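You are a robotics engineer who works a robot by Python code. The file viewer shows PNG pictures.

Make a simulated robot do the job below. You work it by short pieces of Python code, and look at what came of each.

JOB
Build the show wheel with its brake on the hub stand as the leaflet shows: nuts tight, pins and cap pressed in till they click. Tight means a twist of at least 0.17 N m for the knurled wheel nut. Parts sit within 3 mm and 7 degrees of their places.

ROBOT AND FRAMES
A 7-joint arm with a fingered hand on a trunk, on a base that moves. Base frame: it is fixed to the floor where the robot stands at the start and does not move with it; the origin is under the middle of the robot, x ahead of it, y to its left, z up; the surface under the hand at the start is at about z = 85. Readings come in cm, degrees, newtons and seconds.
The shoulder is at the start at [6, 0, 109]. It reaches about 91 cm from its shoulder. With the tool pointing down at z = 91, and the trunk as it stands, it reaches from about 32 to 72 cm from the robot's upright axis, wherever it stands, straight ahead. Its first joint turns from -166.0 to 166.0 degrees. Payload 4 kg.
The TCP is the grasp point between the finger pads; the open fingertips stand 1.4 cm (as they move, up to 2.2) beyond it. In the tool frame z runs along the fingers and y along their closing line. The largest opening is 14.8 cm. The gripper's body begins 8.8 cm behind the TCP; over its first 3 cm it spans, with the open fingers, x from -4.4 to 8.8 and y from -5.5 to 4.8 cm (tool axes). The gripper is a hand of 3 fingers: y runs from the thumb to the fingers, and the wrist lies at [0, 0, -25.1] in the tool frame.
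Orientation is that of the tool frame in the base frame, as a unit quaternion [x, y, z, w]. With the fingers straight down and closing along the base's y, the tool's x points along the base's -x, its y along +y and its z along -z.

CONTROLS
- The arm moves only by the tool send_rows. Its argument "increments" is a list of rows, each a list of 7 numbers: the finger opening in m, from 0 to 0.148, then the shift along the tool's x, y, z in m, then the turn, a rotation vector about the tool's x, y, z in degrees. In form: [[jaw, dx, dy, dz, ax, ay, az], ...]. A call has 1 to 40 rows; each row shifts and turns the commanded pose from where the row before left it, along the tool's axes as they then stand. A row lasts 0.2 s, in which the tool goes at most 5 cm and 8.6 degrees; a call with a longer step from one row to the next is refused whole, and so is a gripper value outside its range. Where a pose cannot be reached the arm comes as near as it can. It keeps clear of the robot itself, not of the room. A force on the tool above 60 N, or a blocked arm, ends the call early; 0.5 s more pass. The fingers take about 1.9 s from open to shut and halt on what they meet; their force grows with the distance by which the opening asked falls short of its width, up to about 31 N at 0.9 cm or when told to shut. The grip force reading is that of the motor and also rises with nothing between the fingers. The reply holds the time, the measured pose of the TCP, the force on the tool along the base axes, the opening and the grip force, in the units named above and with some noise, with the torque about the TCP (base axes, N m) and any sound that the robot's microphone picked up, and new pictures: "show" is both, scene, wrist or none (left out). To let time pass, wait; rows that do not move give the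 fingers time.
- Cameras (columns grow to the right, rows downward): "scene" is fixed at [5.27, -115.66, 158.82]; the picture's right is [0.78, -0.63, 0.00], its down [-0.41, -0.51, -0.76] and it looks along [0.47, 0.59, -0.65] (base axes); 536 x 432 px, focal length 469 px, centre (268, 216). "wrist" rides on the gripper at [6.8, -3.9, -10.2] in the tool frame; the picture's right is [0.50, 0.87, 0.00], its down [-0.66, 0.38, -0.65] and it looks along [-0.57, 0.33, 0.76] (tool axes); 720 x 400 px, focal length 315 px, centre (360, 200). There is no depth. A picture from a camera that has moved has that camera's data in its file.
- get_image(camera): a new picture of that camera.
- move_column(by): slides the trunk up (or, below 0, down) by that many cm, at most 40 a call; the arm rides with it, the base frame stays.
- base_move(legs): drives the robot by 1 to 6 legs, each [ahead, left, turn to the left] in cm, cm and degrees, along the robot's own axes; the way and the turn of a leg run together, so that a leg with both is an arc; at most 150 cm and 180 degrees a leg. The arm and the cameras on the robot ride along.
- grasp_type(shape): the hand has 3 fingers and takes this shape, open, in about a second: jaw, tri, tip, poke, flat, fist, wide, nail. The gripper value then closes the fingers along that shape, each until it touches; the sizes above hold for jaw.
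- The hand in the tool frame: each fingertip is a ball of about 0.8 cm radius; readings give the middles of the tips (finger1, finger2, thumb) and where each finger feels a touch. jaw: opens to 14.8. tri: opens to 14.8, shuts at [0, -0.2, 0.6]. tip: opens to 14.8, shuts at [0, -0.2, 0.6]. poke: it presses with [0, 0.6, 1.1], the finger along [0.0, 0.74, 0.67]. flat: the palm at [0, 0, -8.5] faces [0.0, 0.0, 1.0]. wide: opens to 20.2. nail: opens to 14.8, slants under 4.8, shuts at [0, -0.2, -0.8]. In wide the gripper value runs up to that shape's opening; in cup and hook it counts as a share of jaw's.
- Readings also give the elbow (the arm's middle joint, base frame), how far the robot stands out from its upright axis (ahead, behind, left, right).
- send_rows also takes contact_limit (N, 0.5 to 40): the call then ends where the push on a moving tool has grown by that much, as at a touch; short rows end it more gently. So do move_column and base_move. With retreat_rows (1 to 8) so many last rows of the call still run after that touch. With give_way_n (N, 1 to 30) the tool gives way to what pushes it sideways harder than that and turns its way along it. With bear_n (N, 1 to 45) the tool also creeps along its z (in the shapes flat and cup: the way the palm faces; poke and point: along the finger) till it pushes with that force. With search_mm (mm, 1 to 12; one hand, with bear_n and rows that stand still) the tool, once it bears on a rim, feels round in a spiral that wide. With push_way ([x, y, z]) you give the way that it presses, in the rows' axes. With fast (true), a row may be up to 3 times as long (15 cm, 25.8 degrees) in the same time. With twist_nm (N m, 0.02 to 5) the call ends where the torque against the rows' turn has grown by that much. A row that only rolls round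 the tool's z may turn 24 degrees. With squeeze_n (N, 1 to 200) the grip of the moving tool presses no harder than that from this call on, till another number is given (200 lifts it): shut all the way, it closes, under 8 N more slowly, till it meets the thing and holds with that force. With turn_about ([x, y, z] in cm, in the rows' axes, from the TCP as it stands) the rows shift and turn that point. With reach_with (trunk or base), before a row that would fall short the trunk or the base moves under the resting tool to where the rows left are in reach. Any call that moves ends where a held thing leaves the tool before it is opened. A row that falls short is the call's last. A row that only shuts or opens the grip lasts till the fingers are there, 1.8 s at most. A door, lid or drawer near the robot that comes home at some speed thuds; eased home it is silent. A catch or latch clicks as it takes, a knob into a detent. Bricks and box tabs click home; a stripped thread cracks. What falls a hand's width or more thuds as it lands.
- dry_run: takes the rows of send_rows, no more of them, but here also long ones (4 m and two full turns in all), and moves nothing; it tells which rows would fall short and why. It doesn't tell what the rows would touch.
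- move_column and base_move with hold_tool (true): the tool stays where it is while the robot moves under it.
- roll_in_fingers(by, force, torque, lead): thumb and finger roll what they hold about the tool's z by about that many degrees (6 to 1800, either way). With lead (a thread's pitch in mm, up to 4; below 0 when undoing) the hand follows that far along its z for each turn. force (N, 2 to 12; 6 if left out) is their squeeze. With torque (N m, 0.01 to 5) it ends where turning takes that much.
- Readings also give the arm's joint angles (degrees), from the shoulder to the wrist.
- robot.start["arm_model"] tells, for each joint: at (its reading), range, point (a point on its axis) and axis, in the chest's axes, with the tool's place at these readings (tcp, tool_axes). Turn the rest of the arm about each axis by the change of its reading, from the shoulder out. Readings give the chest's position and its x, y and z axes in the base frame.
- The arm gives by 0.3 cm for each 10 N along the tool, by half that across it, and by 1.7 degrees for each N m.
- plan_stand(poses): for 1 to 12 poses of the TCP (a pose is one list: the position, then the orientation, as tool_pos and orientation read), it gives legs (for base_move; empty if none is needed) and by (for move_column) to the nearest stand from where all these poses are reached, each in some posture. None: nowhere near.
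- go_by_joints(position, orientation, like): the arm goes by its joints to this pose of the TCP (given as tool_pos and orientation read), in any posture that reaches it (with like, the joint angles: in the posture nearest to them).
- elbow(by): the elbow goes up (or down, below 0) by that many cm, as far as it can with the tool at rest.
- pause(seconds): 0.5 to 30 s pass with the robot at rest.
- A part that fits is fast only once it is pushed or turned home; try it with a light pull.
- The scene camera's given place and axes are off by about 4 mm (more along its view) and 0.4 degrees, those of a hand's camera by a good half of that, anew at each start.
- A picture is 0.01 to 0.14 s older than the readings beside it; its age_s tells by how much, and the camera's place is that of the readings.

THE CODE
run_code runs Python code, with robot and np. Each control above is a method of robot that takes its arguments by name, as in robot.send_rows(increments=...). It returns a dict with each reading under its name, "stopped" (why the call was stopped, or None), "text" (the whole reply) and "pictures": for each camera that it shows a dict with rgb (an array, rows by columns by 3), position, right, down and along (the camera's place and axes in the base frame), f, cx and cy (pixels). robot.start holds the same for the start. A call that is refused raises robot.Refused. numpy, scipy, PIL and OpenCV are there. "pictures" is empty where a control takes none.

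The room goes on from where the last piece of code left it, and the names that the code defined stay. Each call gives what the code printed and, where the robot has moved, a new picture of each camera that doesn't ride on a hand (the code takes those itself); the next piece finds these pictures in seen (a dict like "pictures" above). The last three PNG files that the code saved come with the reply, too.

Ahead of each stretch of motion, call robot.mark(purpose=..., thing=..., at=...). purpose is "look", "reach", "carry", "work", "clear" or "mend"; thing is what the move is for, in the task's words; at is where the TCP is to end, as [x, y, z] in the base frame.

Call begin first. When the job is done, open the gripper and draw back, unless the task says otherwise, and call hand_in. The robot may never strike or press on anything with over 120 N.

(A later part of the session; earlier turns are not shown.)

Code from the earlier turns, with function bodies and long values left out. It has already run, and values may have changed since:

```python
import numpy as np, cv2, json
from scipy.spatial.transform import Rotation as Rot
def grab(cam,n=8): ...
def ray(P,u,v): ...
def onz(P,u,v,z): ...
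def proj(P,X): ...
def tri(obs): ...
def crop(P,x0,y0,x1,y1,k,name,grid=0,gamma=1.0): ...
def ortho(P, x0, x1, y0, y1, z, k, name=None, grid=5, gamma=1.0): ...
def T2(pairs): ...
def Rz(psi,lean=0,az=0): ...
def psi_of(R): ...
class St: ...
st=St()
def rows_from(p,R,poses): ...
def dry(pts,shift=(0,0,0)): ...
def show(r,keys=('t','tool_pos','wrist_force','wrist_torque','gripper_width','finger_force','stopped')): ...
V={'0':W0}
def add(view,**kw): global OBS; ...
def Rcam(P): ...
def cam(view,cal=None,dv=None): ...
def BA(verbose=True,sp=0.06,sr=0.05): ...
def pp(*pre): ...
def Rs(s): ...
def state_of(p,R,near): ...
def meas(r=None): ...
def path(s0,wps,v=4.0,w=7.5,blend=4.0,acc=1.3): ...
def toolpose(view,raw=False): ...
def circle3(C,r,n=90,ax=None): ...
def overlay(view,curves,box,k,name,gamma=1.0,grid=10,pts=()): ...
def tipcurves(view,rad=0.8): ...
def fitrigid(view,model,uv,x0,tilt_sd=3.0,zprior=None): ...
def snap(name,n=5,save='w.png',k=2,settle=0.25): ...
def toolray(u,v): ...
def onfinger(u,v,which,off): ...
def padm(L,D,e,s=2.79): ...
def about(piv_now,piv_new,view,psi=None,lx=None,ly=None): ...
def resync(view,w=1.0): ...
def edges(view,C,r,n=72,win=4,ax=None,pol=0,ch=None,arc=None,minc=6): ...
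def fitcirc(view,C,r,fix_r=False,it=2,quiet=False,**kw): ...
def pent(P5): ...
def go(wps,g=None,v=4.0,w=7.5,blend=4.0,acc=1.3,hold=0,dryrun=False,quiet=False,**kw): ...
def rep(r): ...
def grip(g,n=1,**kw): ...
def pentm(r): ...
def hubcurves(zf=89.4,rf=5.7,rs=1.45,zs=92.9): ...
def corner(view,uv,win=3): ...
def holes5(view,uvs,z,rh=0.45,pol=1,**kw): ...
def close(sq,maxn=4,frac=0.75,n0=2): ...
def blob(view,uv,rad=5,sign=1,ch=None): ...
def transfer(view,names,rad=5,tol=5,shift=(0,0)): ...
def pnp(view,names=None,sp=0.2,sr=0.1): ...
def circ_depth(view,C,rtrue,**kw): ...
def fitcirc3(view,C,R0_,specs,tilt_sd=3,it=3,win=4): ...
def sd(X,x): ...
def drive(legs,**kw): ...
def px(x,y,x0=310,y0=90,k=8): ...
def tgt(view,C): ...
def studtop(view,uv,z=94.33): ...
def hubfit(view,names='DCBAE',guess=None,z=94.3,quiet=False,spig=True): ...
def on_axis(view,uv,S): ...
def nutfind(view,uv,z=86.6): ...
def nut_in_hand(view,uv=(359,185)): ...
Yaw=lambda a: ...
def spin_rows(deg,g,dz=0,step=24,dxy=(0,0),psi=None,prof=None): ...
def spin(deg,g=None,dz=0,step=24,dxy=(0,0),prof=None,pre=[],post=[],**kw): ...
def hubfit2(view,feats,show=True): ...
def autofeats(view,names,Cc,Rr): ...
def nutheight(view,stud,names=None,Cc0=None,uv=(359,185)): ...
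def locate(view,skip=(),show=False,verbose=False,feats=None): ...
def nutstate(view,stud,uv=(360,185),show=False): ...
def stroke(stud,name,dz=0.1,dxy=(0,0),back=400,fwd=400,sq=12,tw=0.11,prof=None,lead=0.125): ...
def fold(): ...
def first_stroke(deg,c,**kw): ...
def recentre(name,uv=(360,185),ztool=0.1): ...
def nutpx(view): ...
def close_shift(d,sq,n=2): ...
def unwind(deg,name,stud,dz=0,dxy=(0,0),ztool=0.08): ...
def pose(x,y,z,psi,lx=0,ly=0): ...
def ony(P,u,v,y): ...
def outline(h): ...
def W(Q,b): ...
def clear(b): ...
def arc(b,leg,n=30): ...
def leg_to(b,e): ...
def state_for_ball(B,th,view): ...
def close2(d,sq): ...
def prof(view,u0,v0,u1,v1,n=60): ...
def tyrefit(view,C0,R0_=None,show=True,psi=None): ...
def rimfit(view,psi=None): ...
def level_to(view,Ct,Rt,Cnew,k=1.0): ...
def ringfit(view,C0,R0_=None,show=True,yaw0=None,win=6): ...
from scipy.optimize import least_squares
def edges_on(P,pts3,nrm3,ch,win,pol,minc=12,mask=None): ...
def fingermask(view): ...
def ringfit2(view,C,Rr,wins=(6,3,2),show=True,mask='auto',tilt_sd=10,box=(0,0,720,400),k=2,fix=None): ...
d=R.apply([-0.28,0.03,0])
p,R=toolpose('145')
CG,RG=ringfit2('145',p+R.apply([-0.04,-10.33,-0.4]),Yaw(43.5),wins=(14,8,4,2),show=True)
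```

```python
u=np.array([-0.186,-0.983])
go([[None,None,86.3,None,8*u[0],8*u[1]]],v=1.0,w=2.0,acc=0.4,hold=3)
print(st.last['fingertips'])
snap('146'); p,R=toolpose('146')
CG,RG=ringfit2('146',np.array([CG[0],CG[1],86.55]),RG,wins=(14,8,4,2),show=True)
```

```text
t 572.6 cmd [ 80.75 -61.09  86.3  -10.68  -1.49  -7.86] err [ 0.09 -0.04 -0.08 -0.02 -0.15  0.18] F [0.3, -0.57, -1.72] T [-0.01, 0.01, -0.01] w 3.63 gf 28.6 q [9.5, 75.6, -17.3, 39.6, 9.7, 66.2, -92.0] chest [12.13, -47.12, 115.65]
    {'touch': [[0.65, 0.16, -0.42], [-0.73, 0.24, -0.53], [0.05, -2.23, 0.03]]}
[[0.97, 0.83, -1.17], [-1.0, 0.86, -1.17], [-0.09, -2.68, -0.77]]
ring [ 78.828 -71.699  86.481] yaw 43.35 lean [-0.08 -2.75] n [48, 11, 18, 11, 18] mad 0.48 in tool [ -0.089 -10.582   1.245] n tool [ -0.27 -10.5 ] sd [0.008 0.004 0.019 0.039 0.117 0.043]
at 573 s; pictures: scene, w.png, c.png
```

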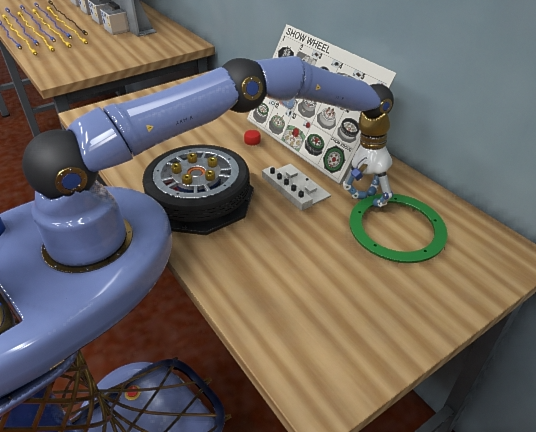

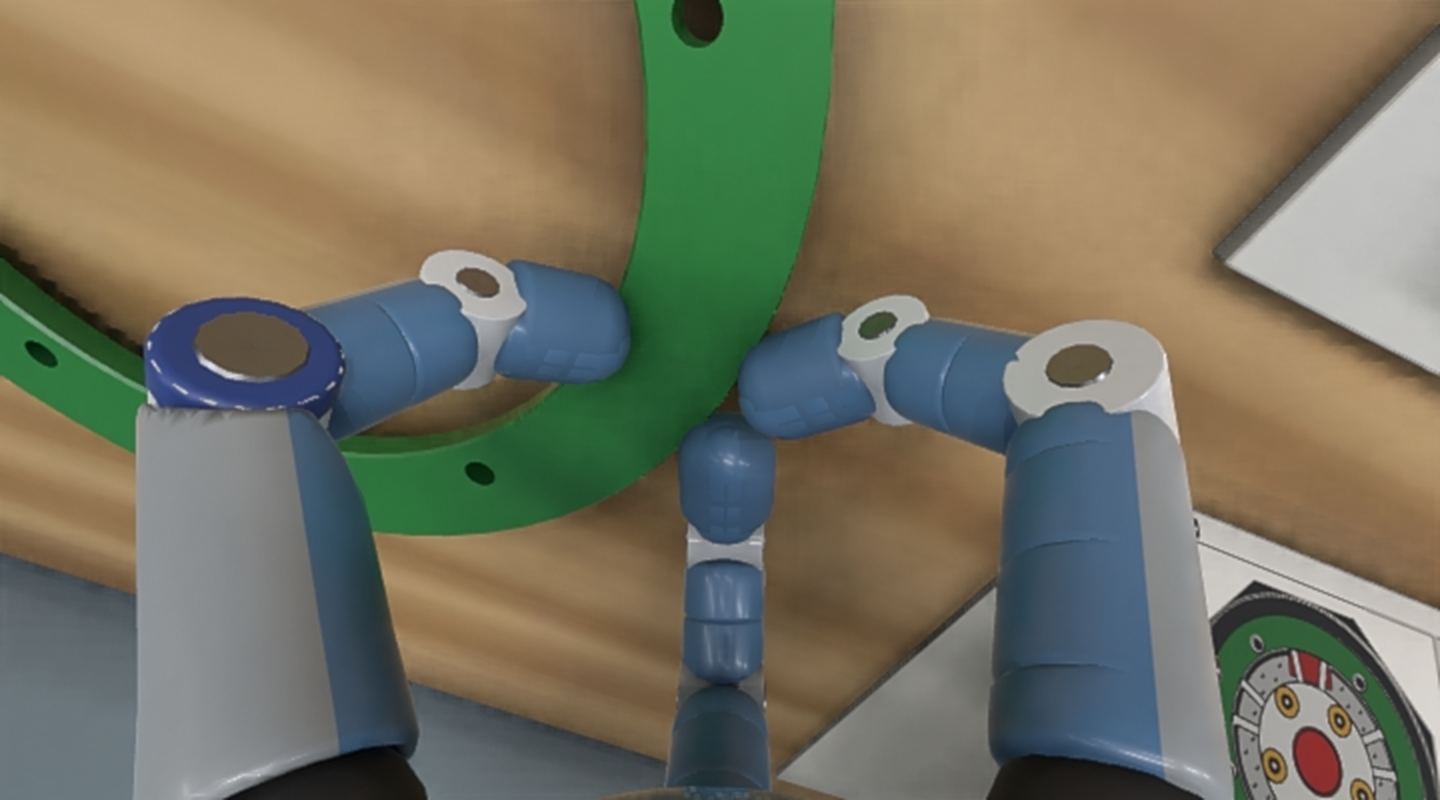

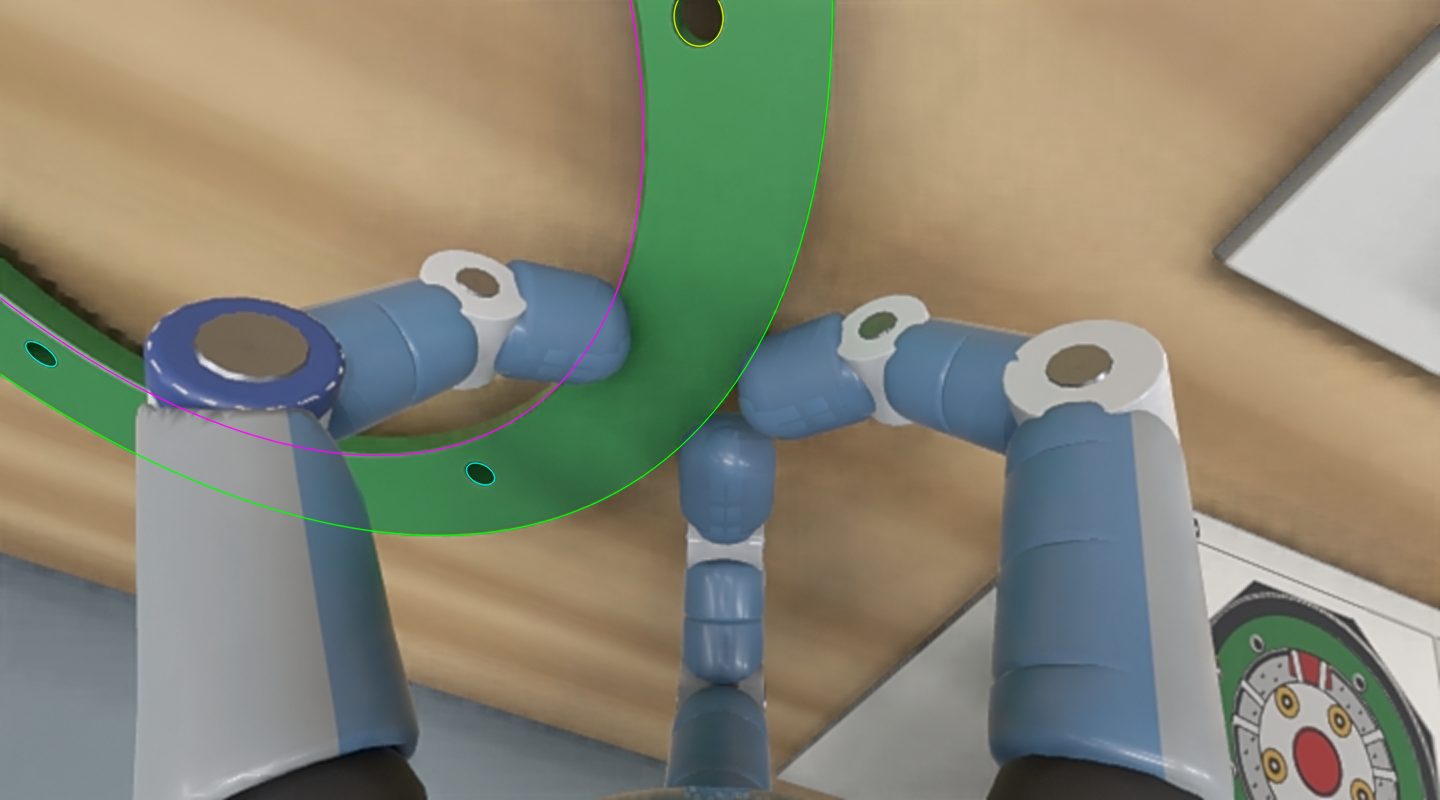

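```python
s=grab('scene',6)
crop(s,220,130,380,240,9,'s.png',grid=0,gamma=0.8)
# stored wrist views that show the pin block / plate well
out=[]
for k in V:
    if k.startswith('S'): continue
    P=V[k]; X=np.array([[66,-54,87.],[78,-55,85.5],[70,-45,88]])
    if ((X-P['position'])@P['along']).min()<5: continue
    uv=proj(P,X)
    if uv[:,0].min()>10 and uv[:,0].max()<710 and uv[:,1].min()>10 and uv[:,1].max()<390: out.append((np.linalg.norm(P['position']-X.mean(0)),k))
print(sorted(out)[:10])
```

```text
[(np.float64(27.523704934716427), '105'), (np.float64(31.24752363521522), '2'), (np.float64(35.350026874105765), '103'), (np.float64(36.093788939372935), '99'), (np.float64(37.250876052338235), '124'), (np.float64(37.47246144392795), '123'), (np.float64(37.52844565570673), '16'), (np.float64(37.81791550751222), '125'), (np.float64(38.188163523968164), '54'), (np.float64(38.635547966434565), '37')]
at 573 s; pictures: s.png
```

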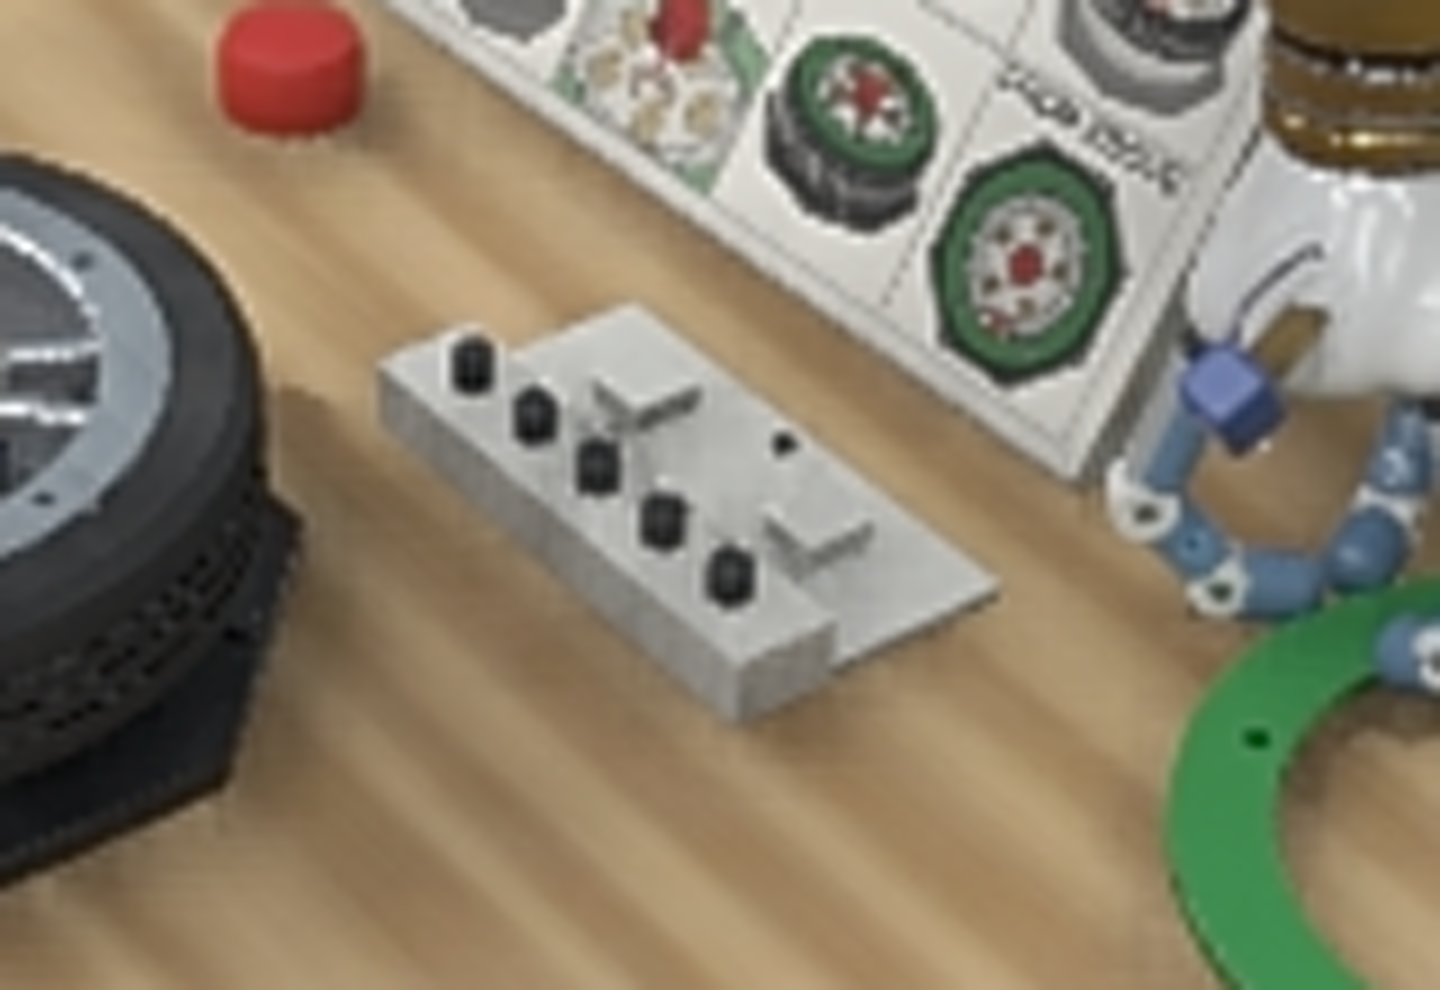

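```python
for k in ['105','2']:
    P=V[k]; uv=proj(P,np.array([[64,-57,85.],[79,-57,85.],[79,-33,85],[64,-33,88]])); x0,y0=np.maximum(uv.min(0)-10,0).astype(int); x1,y1=np.minimum(uv.max(0)+10,[720,400]).astype(int)
    print(k,x0,y0,x1,y1); crop(P,x0,y0,x1,y1,4,'b%s.png'%k,grid=20,gamma=0.9)
S=s
for name,(u,v),z in [('blk top SW',(738,668),87.3),('blk bot SW',(738,722),85.2),('blk top SE',(835,622),87.3),('blk top NW',(378,365),87.3),('plate SE top',(1000,583),85.6),('plate NE',(635,302),85.6),('pin1 base',(730,590),87.3),('dot',(785,442),85.6)]:
    print(name,np.round(onz(S,220+u/9,130+v/9,z),2))
```

```text
105 419 0 720 279
2 285 34 608 196
blk top SW [ 66.42 -52.44  87.3 ]
blk bot SW [ 66.67 -52.31  85.2 ]
blk top SE [ 69.79 -52.61  87.3 ]
blk top NW [ 67.56 -35.38  87.3 ]
plate SE top [ 76.14 -52.72  85.6 ]
plate NE [ 77.23 -35.76  85.6 ]
pin1 base [ 68.5  -49.78  87.3 ]
dot [ 75.94 -43.99  85.6 ]
at 573 s; pictures: b105.png, b2.png
```

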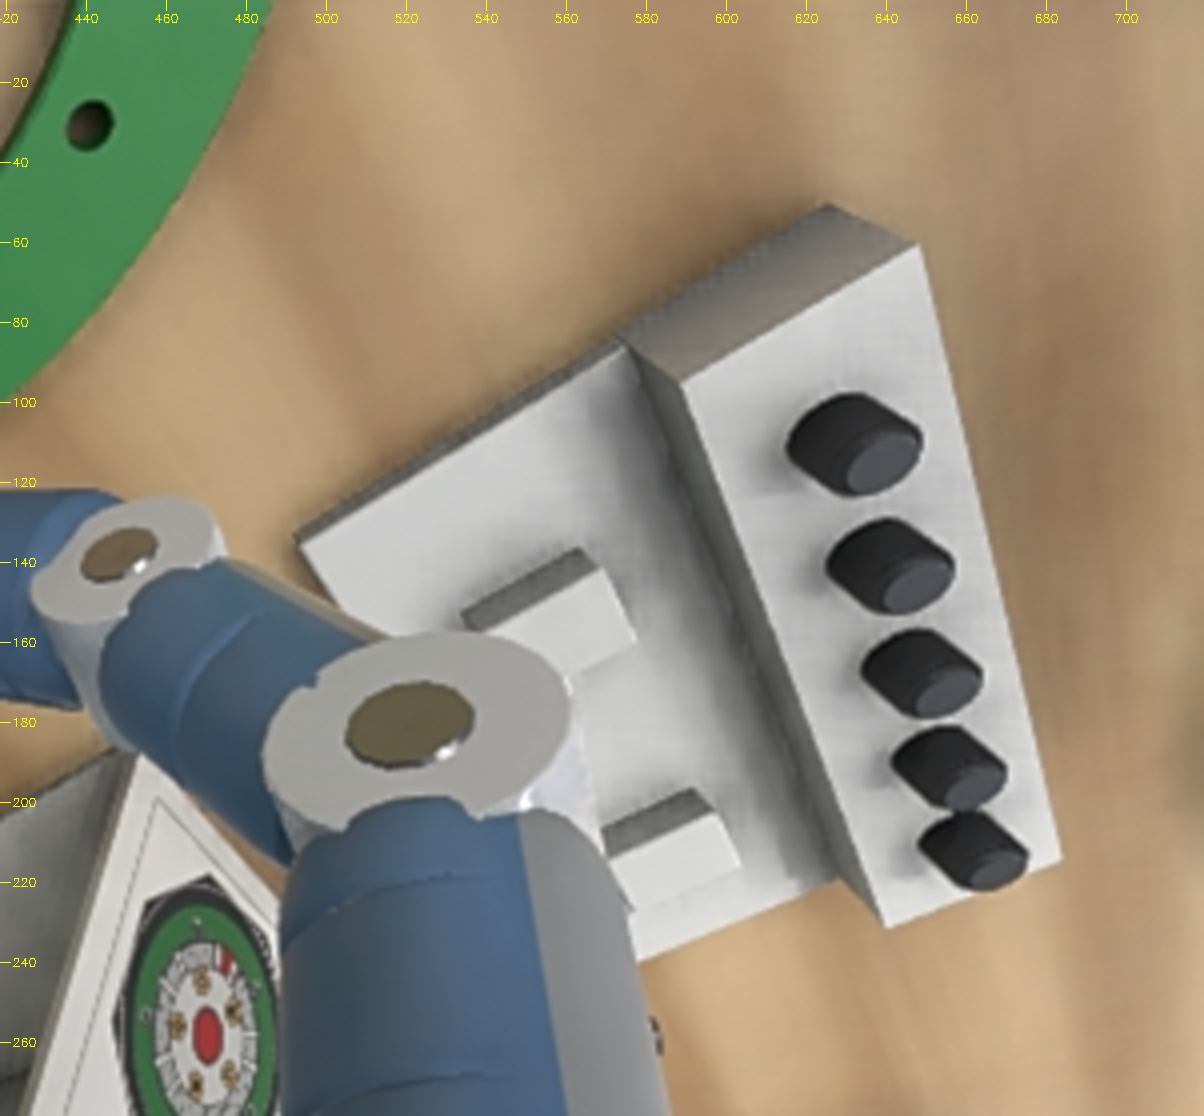

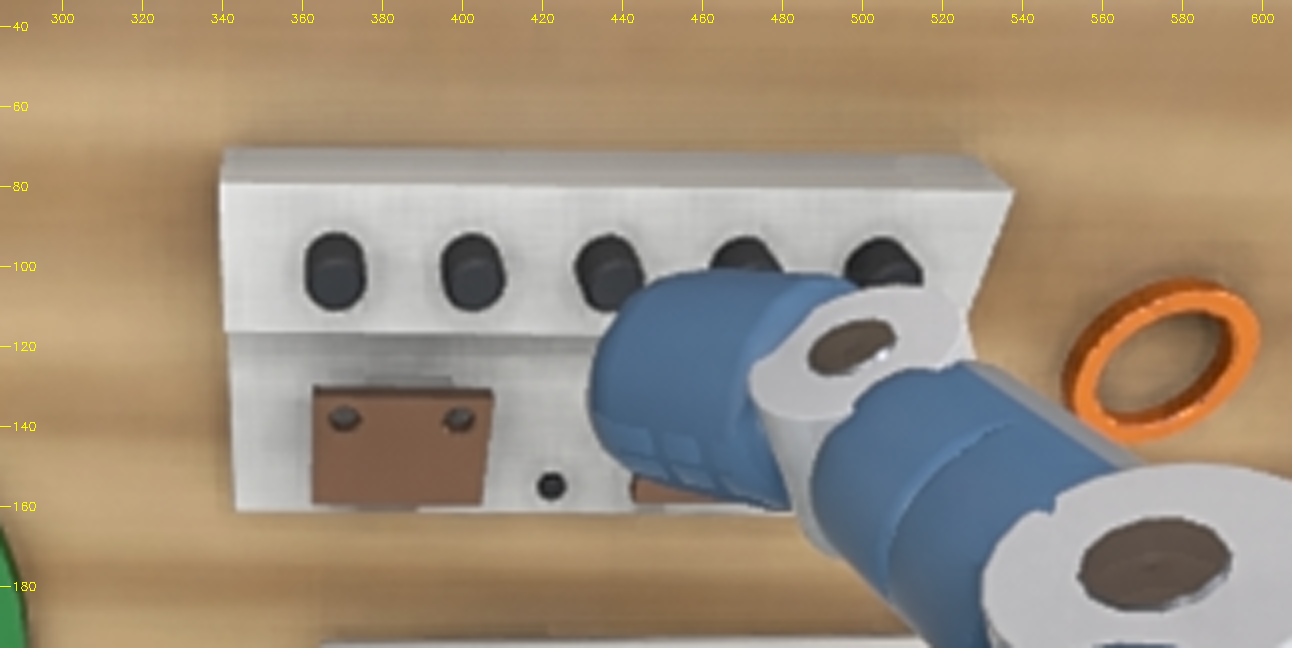

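```python
robot.mark(purpose='mend',thing='green ring',at=[80.75,-61.09,85.0])
go([[None,None,85.05,None,7*u[0],7*u[1]],[None,None,84.95,None,0,0]],v=0.6,w=2.0,acc=0.25,blend=0.2,hold=2,contact_limit=12)
print(st.last['fingertips'])
snap('147'); p,R=toolpose('147')
CG,RG=ringfit2('147',np.array([CG[0],CG[1],85.8]),Yaw(43.35),wins=(14,8,4,2),show=False)
```

```text
Traceback (most recent call last):
  File "code214", line 2, in <module>
    go([[None,None,85.05,None,7*u[0],7*u[1]],[None,None,84.95,None,0,0]],v=0.6,w=2.0,acc=0.25,blend=0.2,hold=2,contact_limit=12)
                                ~^^^
TypeError: 'int' object is not subscriptable
at 573 s; pictures: none, as the robot has not moved
```

```python
U=np.array([-0.186,-0.983])
go([[None,None,85.05,None,7*U[0],7*U[1]],[None,None,84.95,None,0,0]],v=0.6,w=2.0,acc=0.25,blend=0.2,hold=2,contact_limit=12)
print(st.last['fingertips'])
snap('147'); p,R=toolpose('147')
CG,RG=ringfit2('147',np.array([CG[0],CG[1],85.8]),Yaw(43.35),wins=(14,8,4,2),show=False)
```

```text
t 574.6 cmd [ 80.75 -61.09  84.95 -10.68   0.     0.  ] err [ 0.03  0.01  0.32 -0.23 -0.13 -0.1 ] F [-2.05, -0.54, 6.88] T [-0.26, 0.02, -0.05] w 3.58 gf 28.0 q [14.2, 76.4, -12.6, 38.6, 13.4, 66.0, -96.7] chest [12.1, -47.08, 115.68]
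    {'touch': [[0.82, 0.44, -0.39], [-0.75, 0.37, -0.42], [0.01, -2.34, -0.23]]}
[[1.05, 0.99, -1.11], [-1.09, 1.04, -1.1], [-0.05, -2.74, -0.92]]
ring [ 78.819 -71.739  85.87 ] yaw 43.57 lean [0.5  0.15] n [44, 11, 18, 13] mad 0.48 in tool [ -0.097 -10.593  -0.623] n tool [-0.48  0.2 ] sd [0.008 0.004 0.022 0.06  0.124 0.054]
at 575 s; pictures: scene, w.png
```

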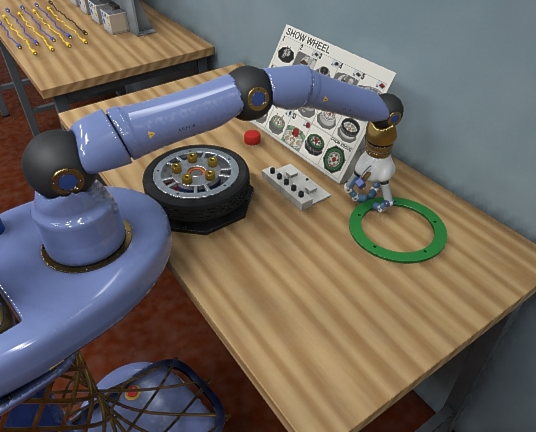

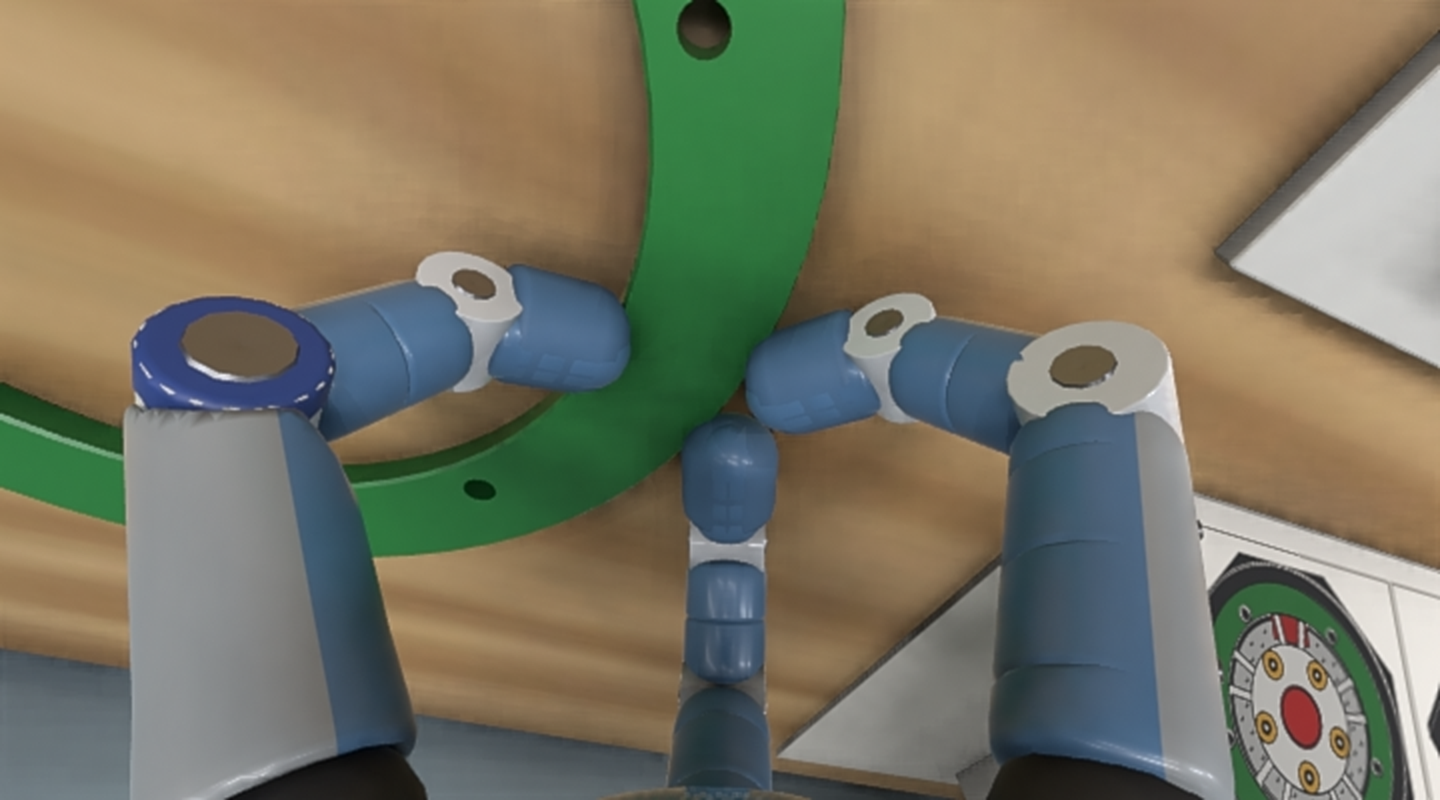

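```python
def tri(obs):
    A=np.zeros((3,3)); b=np.zeros(3)
    for k,uv in obs:
        P=cam(k); d=ray(P,*uv); d=d/np.linalg.norm(d); M=np.eye(3)-np.outer(d,d); A+=M; b+=M@P['position']
    return np.linalg.solve(A,b)
SW=tri([('105',(648.5,60.5)),('2',(339.5,79.5))]); SE=tri([('105',(589,94.8)),('2',(340.3,116))]); NW=tri([('105',(684,214.5)),('2',(538,81))])
print(SW,SE,NW, onz(cam('105'),625.5,50.3,85.2), onz(cam('105'),648.5,60.5,87.4), 'pin1 top',tri([('105',(639.5,115)),('2',(368.5,104.5))]))
def trail(F0,hd0,Ls,hs):
    F=np.array(F0,float); out=[]
    for L,h in zip(Ls,hs):
        D=np.sqrt(22.06**2-h**2); e=(L-F)/np.linalg.norm(L-F); F=L-D*e; out.append((F.copy(),np.degrees(np.arctan2(e[1],e[0])),np.degrees(np.arcsin(h/22.06))))
    return out
e0=R.apply([0,1,0])[:2]; e0/=np.linalg.norm(e0); L0=CG[:2]+11.03*e0; F0=CG[:2]-11.03*e0
for L1 in [(62,-54.6),(61,-55.2),(63,-54.0),(64,-53.6)]:
    s=np.linspace(0,1,200); Ls=L0+s[:,None]*(np.array(L1)-L0); hs=3.6*np.clip(s/0.45,0,1)
    tr=trail(F0,79.3,Ls,hs); Cs=np.array([(F+L)/2 for (F,a,t),L in zip(tr,Ls)])
    print(L1,'end centre',np.round(Cs[-1],2),'hd %.1f'%tr[-1][1],'pin clr min %.2f end %.2f'%(np.linalg.norm(Cs-[67.7,-50.7],axis=1).min()-11.73,np.linalg.norm(Cs[-1]-[67.7,-50.7])-11.73),'overlap SW %.2f SE %.2f'%(11.03-np.linalg.norm(Cs[-1]-SW[:2]),11.03-np.linalg.norm(Cs[-1]-SE[:2])))
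```

```text
[ 65.817 -53.025  87.114] [ 69.177 -53.267  87.091] [ 66.871 -36.043  87.033] [ 65.928 -53.22   85.2  ] [ 65.934 -53.267  87.4  ] pin1 top [ 67.623 -50.64   88.35 ]
(62, -54.6) end centre [ 67.89 -63.75] hd 122.7 pin clr min 1.32 end 1.32 overlap SW 0.10 SE 0.46
(61, -55.2) end centre [ 67.23 -64.12] hd 124.9 pin clr min 1.70 end 1.70 overlap SW -0.16 SE 0.00
(63, -54.0) end centre [ 68.53 -63.37] hd 120.6 pin clr min 0.97 end 0.97 overlap SW 0.33 SE 0.91
(64, -53.6) end centre [ 69.19 -63.17] hd 118.5 pin clr min 0.82 end 0.82 overlap SW 0.34 SE 1.13
at 575 s; pictures: none, as the robot has not moved
```

```python
def bez(a,m,b,s): s=s[:,None]; return (1-s)**2*a+2*s*(1-s)*np.array(m)+s*s*np.array(b)
s_=np.linspace(0,1,300); hs=3.5*np.sin(np.pi/2*np.clip(s_/0.4,0,1))
best=None
for m in [(72,-57),(73,-55),(73,-53.5)]:
    f=lambda x:(lambda Ls:(lambda tr:(tr[-1][0]+Ls[-1])/2-[68.9,-63.2])(trail(F0,79.3,Ls,hs)))(bez(L0,m,x,s_))
    x=least_squares(f,[63,-54]).x; Ls=bez(L0,m,x,s_); tr=trail(F0,79.3,Ls,hs); Cs=np.array([(F+L)/2 for (F,a,t),L in zip(tr,Ls)])
    print(m,x,'hd',tr[-1][1],'pin',np.linalg.norm(Cs-[67.62,-50.64],axis=1).min()-11.73,'leaflet',np.linalg.norm(Cs-[81.5,-51.5],axis=1).min()-11.03)
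    if m==(73,-55): best=(Ls,tr)
Ls,tr=best; wps=[]
for i in list(range(6,300,14))+[299]:
    F,a,t=tr[i]; e=np.array([np.cos(np.radians(a)),np.sin(np.radians(a))]); th=t-min(2,t)
    s=np.array([0,0,0,a-90,*(th*e)]); s[:3]=np.r_[Ls[i],85.82+hs[i]]-Rs(s).apply([-0.09,0.44,-0.62])+np.r_[st.s[:2]-p[:2],0]; wps.append(list(s))
print(np.round(wps[::4],2))
go(wps,v=1.2,w=3.0,acc=0.2,blend=1,dryrun=True)
```

```text
(72, -57) [ 63.521 -53.731] hd 119.60129563365608 pin 0.8950544553281112 leaflet 5.9882939172707115
(73, -55) [ 63.16  -53.945] hd 121.80752955426705 pin 0.8950544552711772 leaflet 5.420893448669515
(73, -53.5) [ 62.928 -54.093] hd 123.25558090762628 pin 0.8950544553206701 leaflet 4.932166157267661
[[ 80.44 -60.86  85.48  -9.93   0.     0.  ]
 [ 77.47 -58.82  87.71  -1.53   0.12   4.62]
 [ 74.34 -57.14  88.65   6.6   -0.82   7.08]
 [ 71.08 -55.82  88.65  14.52  -1.79   6.9 ]
 [ 67.68 -54.83  88.65  22.31  -2.71   6.6 ]
 [ 64.15 -54.17  88.65  30.02  -3.57   6.17]]
22 every row is in reach
fingertips at the last pose, as now bent (base frame): [[62.0, -53.9, 89.9], [63.9, -52.8, 89.9], [64.9, -56.5, 89.4]]
at 575 s; pictures: scene
```

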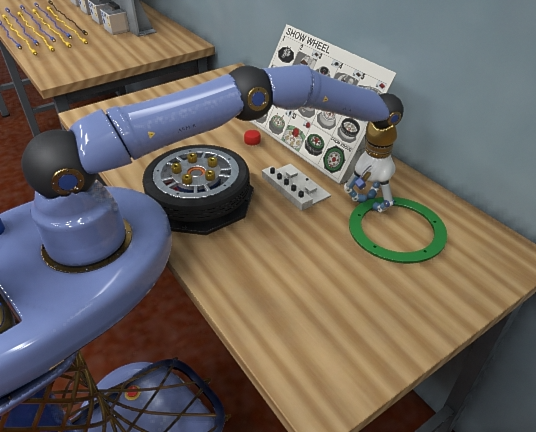

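```python
robot.mark(purpose='mend',thing='green ring',at=[float(x) for x in wps[-1][:3]])
go(wps,v=1.2,w=3.0,acc=0.2,blend=1,hold=2)
print(st.last['fingertips'])
snap('148'); p2,R2=toolpose('148')
Cp=p2+R2.apply(R.inv().apply(CG-p))+[0,0,-0.37]; Rp=R2*R.inv()*RG
CG2,RG2=ringfit2('148',Cp,Rp,wins=(14,8,4,2),show=True)
```

```text
t 579.6 cmd [ 63.3  -54.07  88.65  31.81  -3.76   6.06] err [ 0.04 -0.05  0.01 -0.17 -0.2   0.33] F [0.41, -0.44, -1.36] T [-0.08, -0.07, 0.02] w 3.66 gf 28.1 q [18.0, 44.1, 0.6, 99.5, 7.5, 41.9, -139.9] chest [12.07, -47.18, 115.69]
    {'touch': [[0.96, 0.33, -0.36], [-0.87, 0.29, -0.37], [0.04, -2.26, -0.15]]}
[[1.05, 0.99, -1.11], [-1.21, 0.97, -1.06], [0.01, -2.64, -0.87]]
ring [ 68.931 -63.183  87.321] yaw 81.78 lean [ 4.66 -7.7 ] n [43, 14] mad 0.28 in tool [ -0.066 -10.623  -0.23 ] n tool [ 0.05 -1.5 ] sd [ 0.015  0.029  0.03   5.734  9.602 69.939]
at 580 s; pictures: scene, w.png, c.png
```

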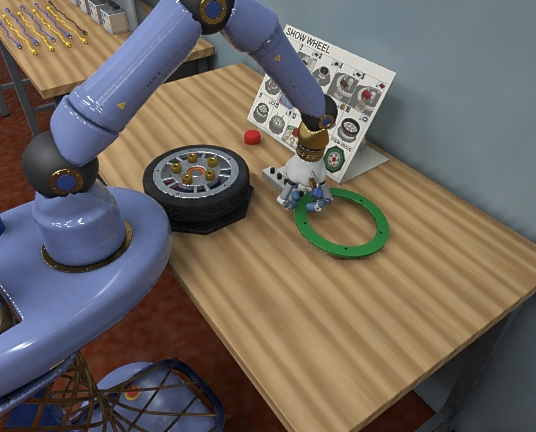

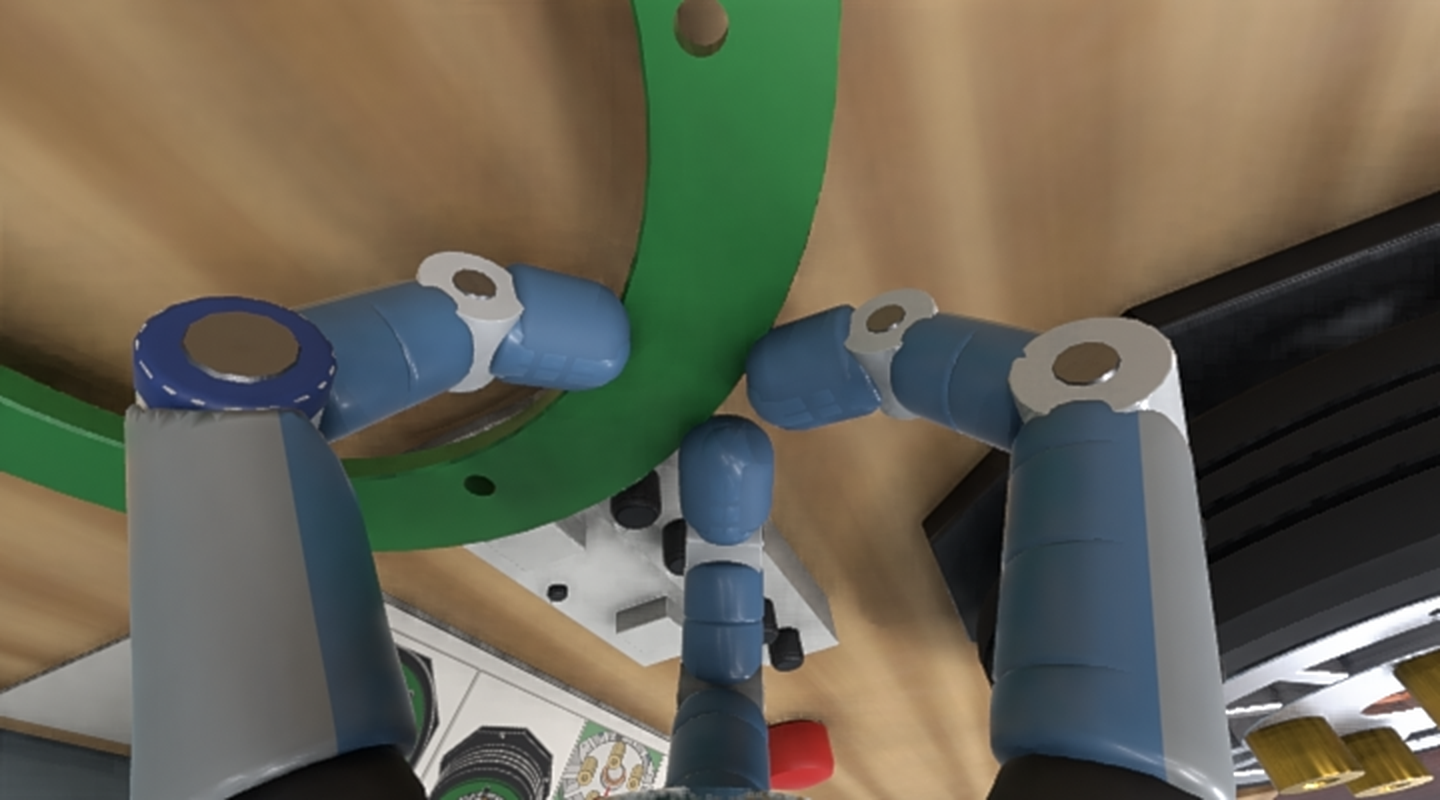

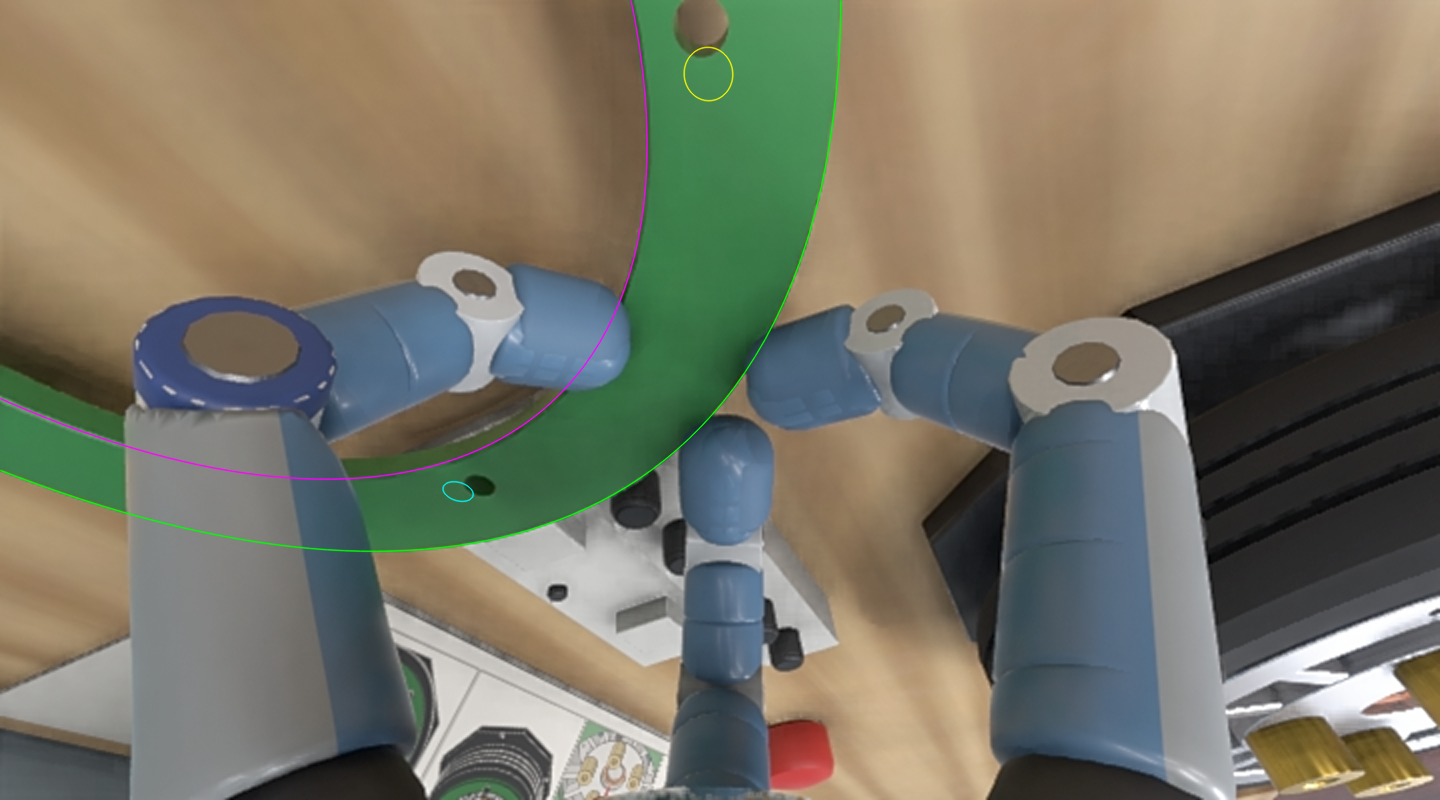

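```python
CG2,RG2=ringfit2('148',CG2,RG2*Yaw(4.2),wins=(4,3,2),show=False)
pin=onz(cam('148'),317.6,256.8,88.35); print(pin,'clear',np.linalg.norm((pin-CG2)[:2])-11.73)
off=pin[:2]-[67.62,-50.64]; print('off',off,'overlap SW %.2f SE %.2f'%(11.03-np.linalg.norm(CG2[:2]-SW[:2]-off),11.03-np.linalg.norm(CG2[:2]-SE[:2]-off)))
```

```text
ring [ 68.98  -63.184  87.424] yaw 85.88 lean [ 5.09 -7.09] n [44, 14, 18, 13] mad 0.69 in tool [ -0.107 -10.636  -0.335] n tool [-0.64 -1.21] sd [0.007 0.009 0.024 0.125 0.081 0.067]
[ 67.485 -50.794  88.35 ] clear 0.75005037843491
off [-0.135 -0.154] overlap SW 0.50 SE 1.27
at 580 s; pictures: none, as the robot has not moved
```

```python
robot.mark(purpose='mend',thing='green ring',at=[63.2,-53.75,87.0])
go([[63.2,-53.75,87.0,None,0.3,4.2]],v=0.4,w=1.2,acc=0.15,hold=2,contact_limit=5)
snap('149'); p2,R2=toolpose('149')
CG2,RG2=ringfit2('149',np.array([68.95,-63.0,86.8]),Rot.from_rotvec([5.4,0,0],degrees=True)*Yaw(85.9),wins=(14,8,4,2),show=True)
```

```text
t 581.4 cmd [ 63.23 -53.83  87.44  31.81  -0.77   4.69] err [ 0.15 -0.13 -0.03 -0.09  0.51  0.  ] F [-0.1, -0.3, 0.7] T [-0.04, -0.06, -0.04] w 3.68 gf 27.7 q [17.4, 43.5, 0.6, 103.8, 7.3, 34.1, -139.6] chest [12.06, -47.18, 115.69]
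   STOP stopped in row 7: the force on the tool changed by as much as was asked; the commanded pose now lies on the row's line, as far along as the tool got
    {'touch': [[0.9, 0.31, -0.42], [-0.92, 0.3, -0.39], [-0.12, -2.3, -0.2]]}
ring [ 68.88  -63.066  87.125] yaw 88.59 lean [ 0.31 -6.13] n [44, 13] mad 0.23 in tool [ -0.039 -10.618  -0.288] n tool [ 0.72 -1.34] sd [ 0.014  0.029  0.031  0.564 10.678 98.794]
at 581 s; pictures: scene, w.png, c.png
```

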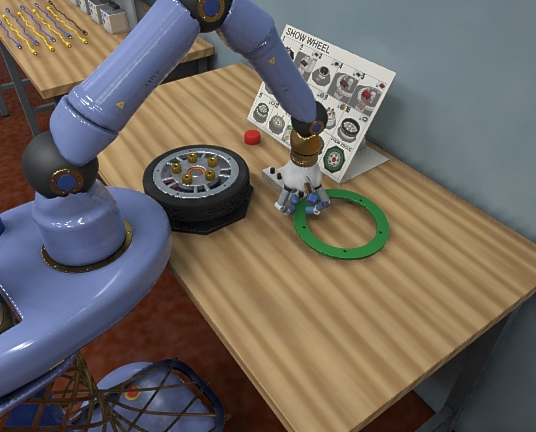

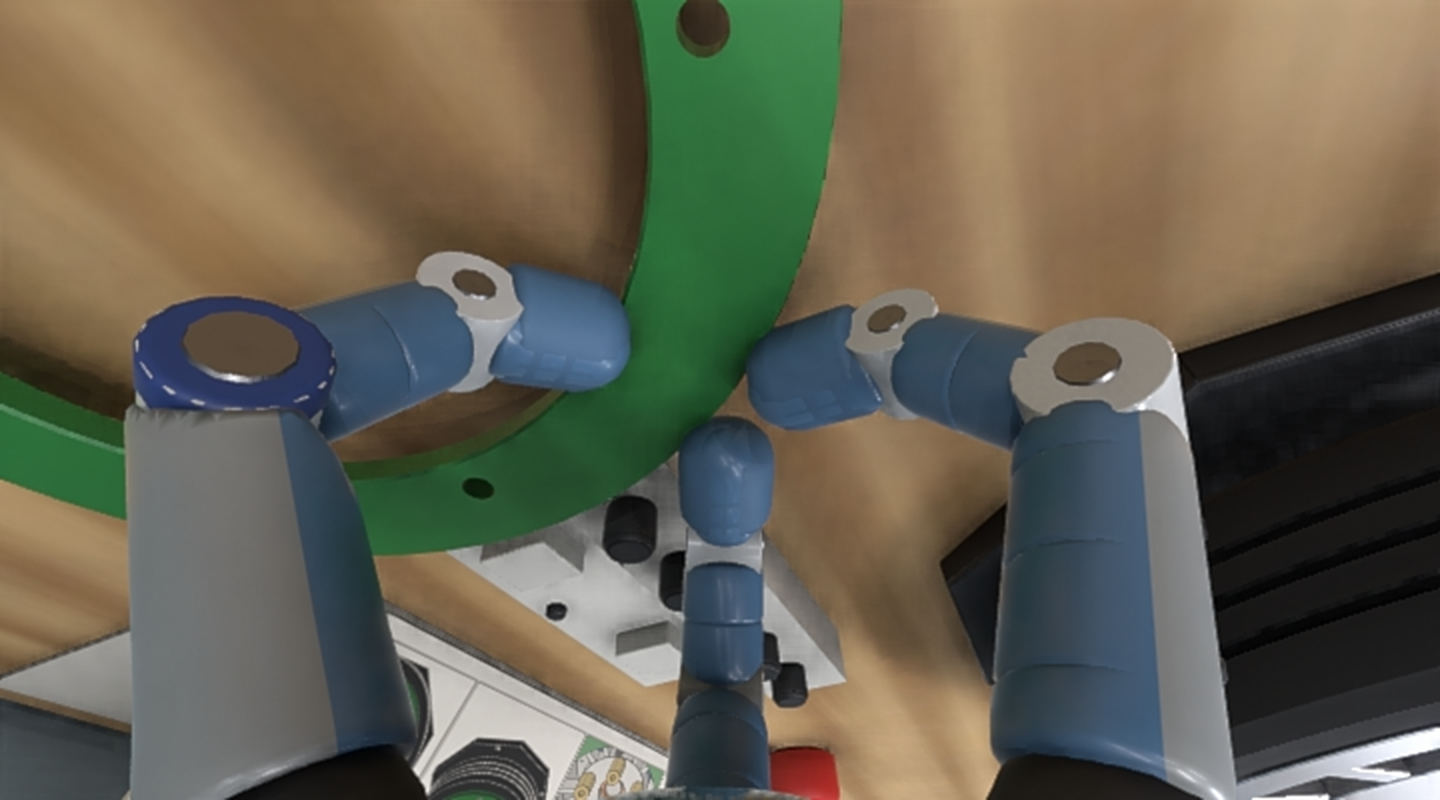

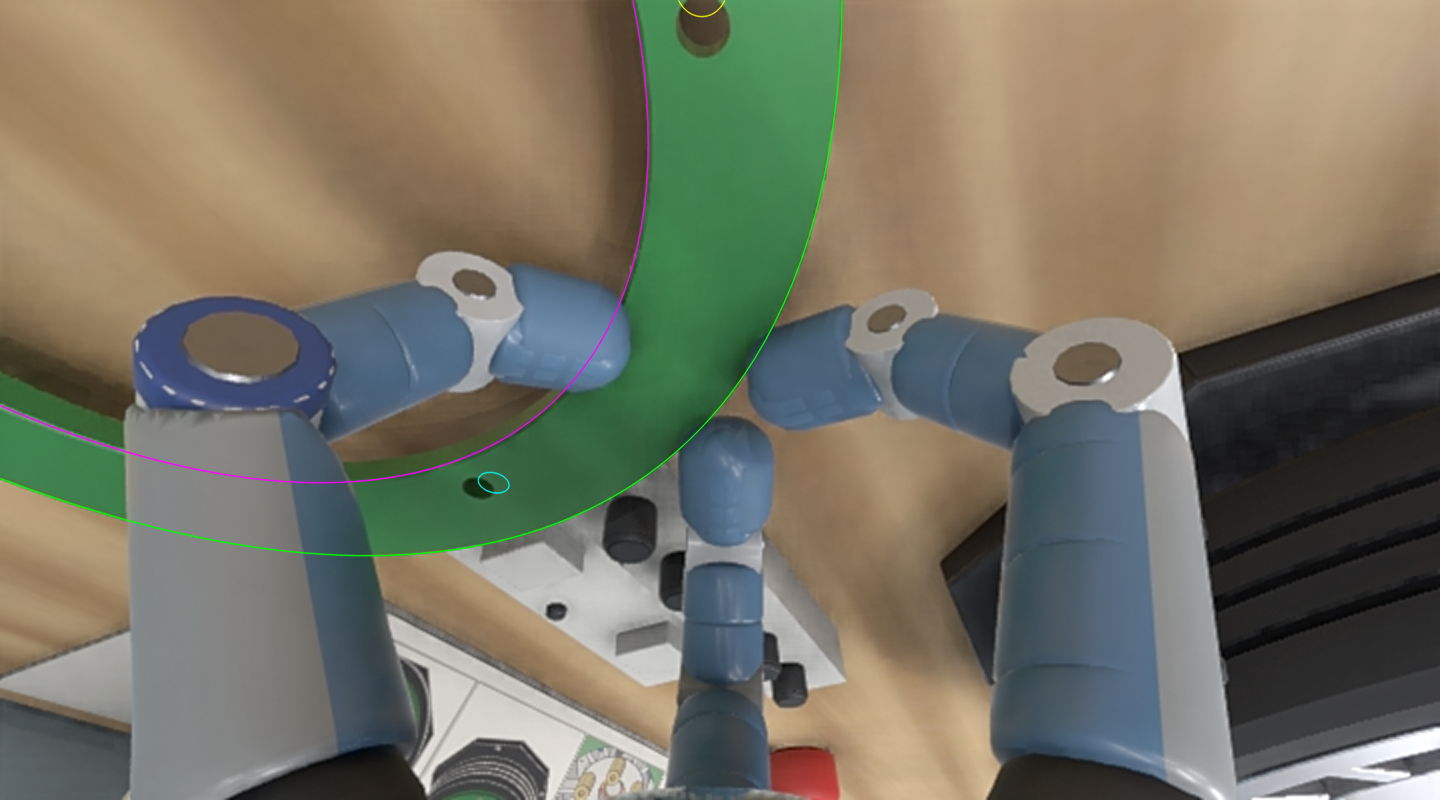

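```python
CG2,RG2=ringfit2('149',CG2,RG2*Yaw(-2.7),wins=(4,3,2),show=False)
n=RG2.apply([0,0,1]); s=np.array([0,0,0,43.9,*(-np.degrees(n[:2]))]); s[:3]=CG2-Rs(s).apply([-0.09,0.04,1.9]); print(s)
robot.mark(purpose='mend',thing='green ring',at=[float(x) for x in s[:3]])
grip(4.5,n=1)
go([[63.5,-54.4,89.4,None,None,None],[67.0,-60.2,89.8,39,None,None],list(s)],g=[4.5,8.0,12.2],v=1.8,w=3,acc=0.6,blend=1.5,hold=1)
print(st.last['fingertips'])
snap('150'); p,R=toolpose('150')
CG,RG=ringfit2('150',CG2,RG2,wins=(14,8,4,2),show=True,mask=None)
```

```text
ring [ 68.922 -63.054  87.22 ] yaw 85.97 lean [ 0.69 -5.53] n [43, 13, 18, 13] mad 0.57 in tool [ -0.085 -10.622  -0.382] n tool [ 0.08 -1.02] sd [0.006 0.008 0.024 0.127 0.077 0.057]
[ 68.907 -63.328  89.103  43.9    -0.692   5.527]
t 583.7 cmd [ 63.23 -53.83  87.44  31.81  -0.77   4.69] err [ 0.17 -0.18  0.46 -0.09  0.51  0.  ] F [-0.06, -0.07, 0.01] T [-0.05, 0.02, 0.02] w 4.68 gf 0.0 q [17.5, 42.9, 0.7, 103.8, 7.2, 34.8, -139.5] chest [12.06, -47.18, 115.69]
   tips [[2.67, 1.49, -0.81], [-2.68, 1.47, -0.89], [0.0, -3.09, -0.84]] r [3.06 3.06 3.09]
t 586.5 cmd [ 68.91 -63.33  89.1   43.9   -0.69   5.53] err [ 0.1  -0.04  0.08 -0.28  0.22 -0.03] F [-0.2, -0.2, 0.2] T [0.07, -0.03, 0.03] w 12.22 gf 0.0 q [28.4, 51.7, 4.1, 81.9, 2.3, 48.8, -155.8] chest [12.08, -47.19, 115.69]
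[[5.86, 3.41, 0.6], [-6.06, 3.38, 0.59], [0.11, -6.87, 0.58]]
ring [ 68.933 -63.009  86.934] yaw 85.89 lean [ 0.06 -5.95] n [97, 18, 14, 12, 18] mad 0.34 in tool [-0.195  0.206  2.222] n tool [ 0.61 -0.07] sd [0.007 0.006 0.004 0.037 0.034 0.042]
at 587 s; pictures: scene, w.png, c.png
```

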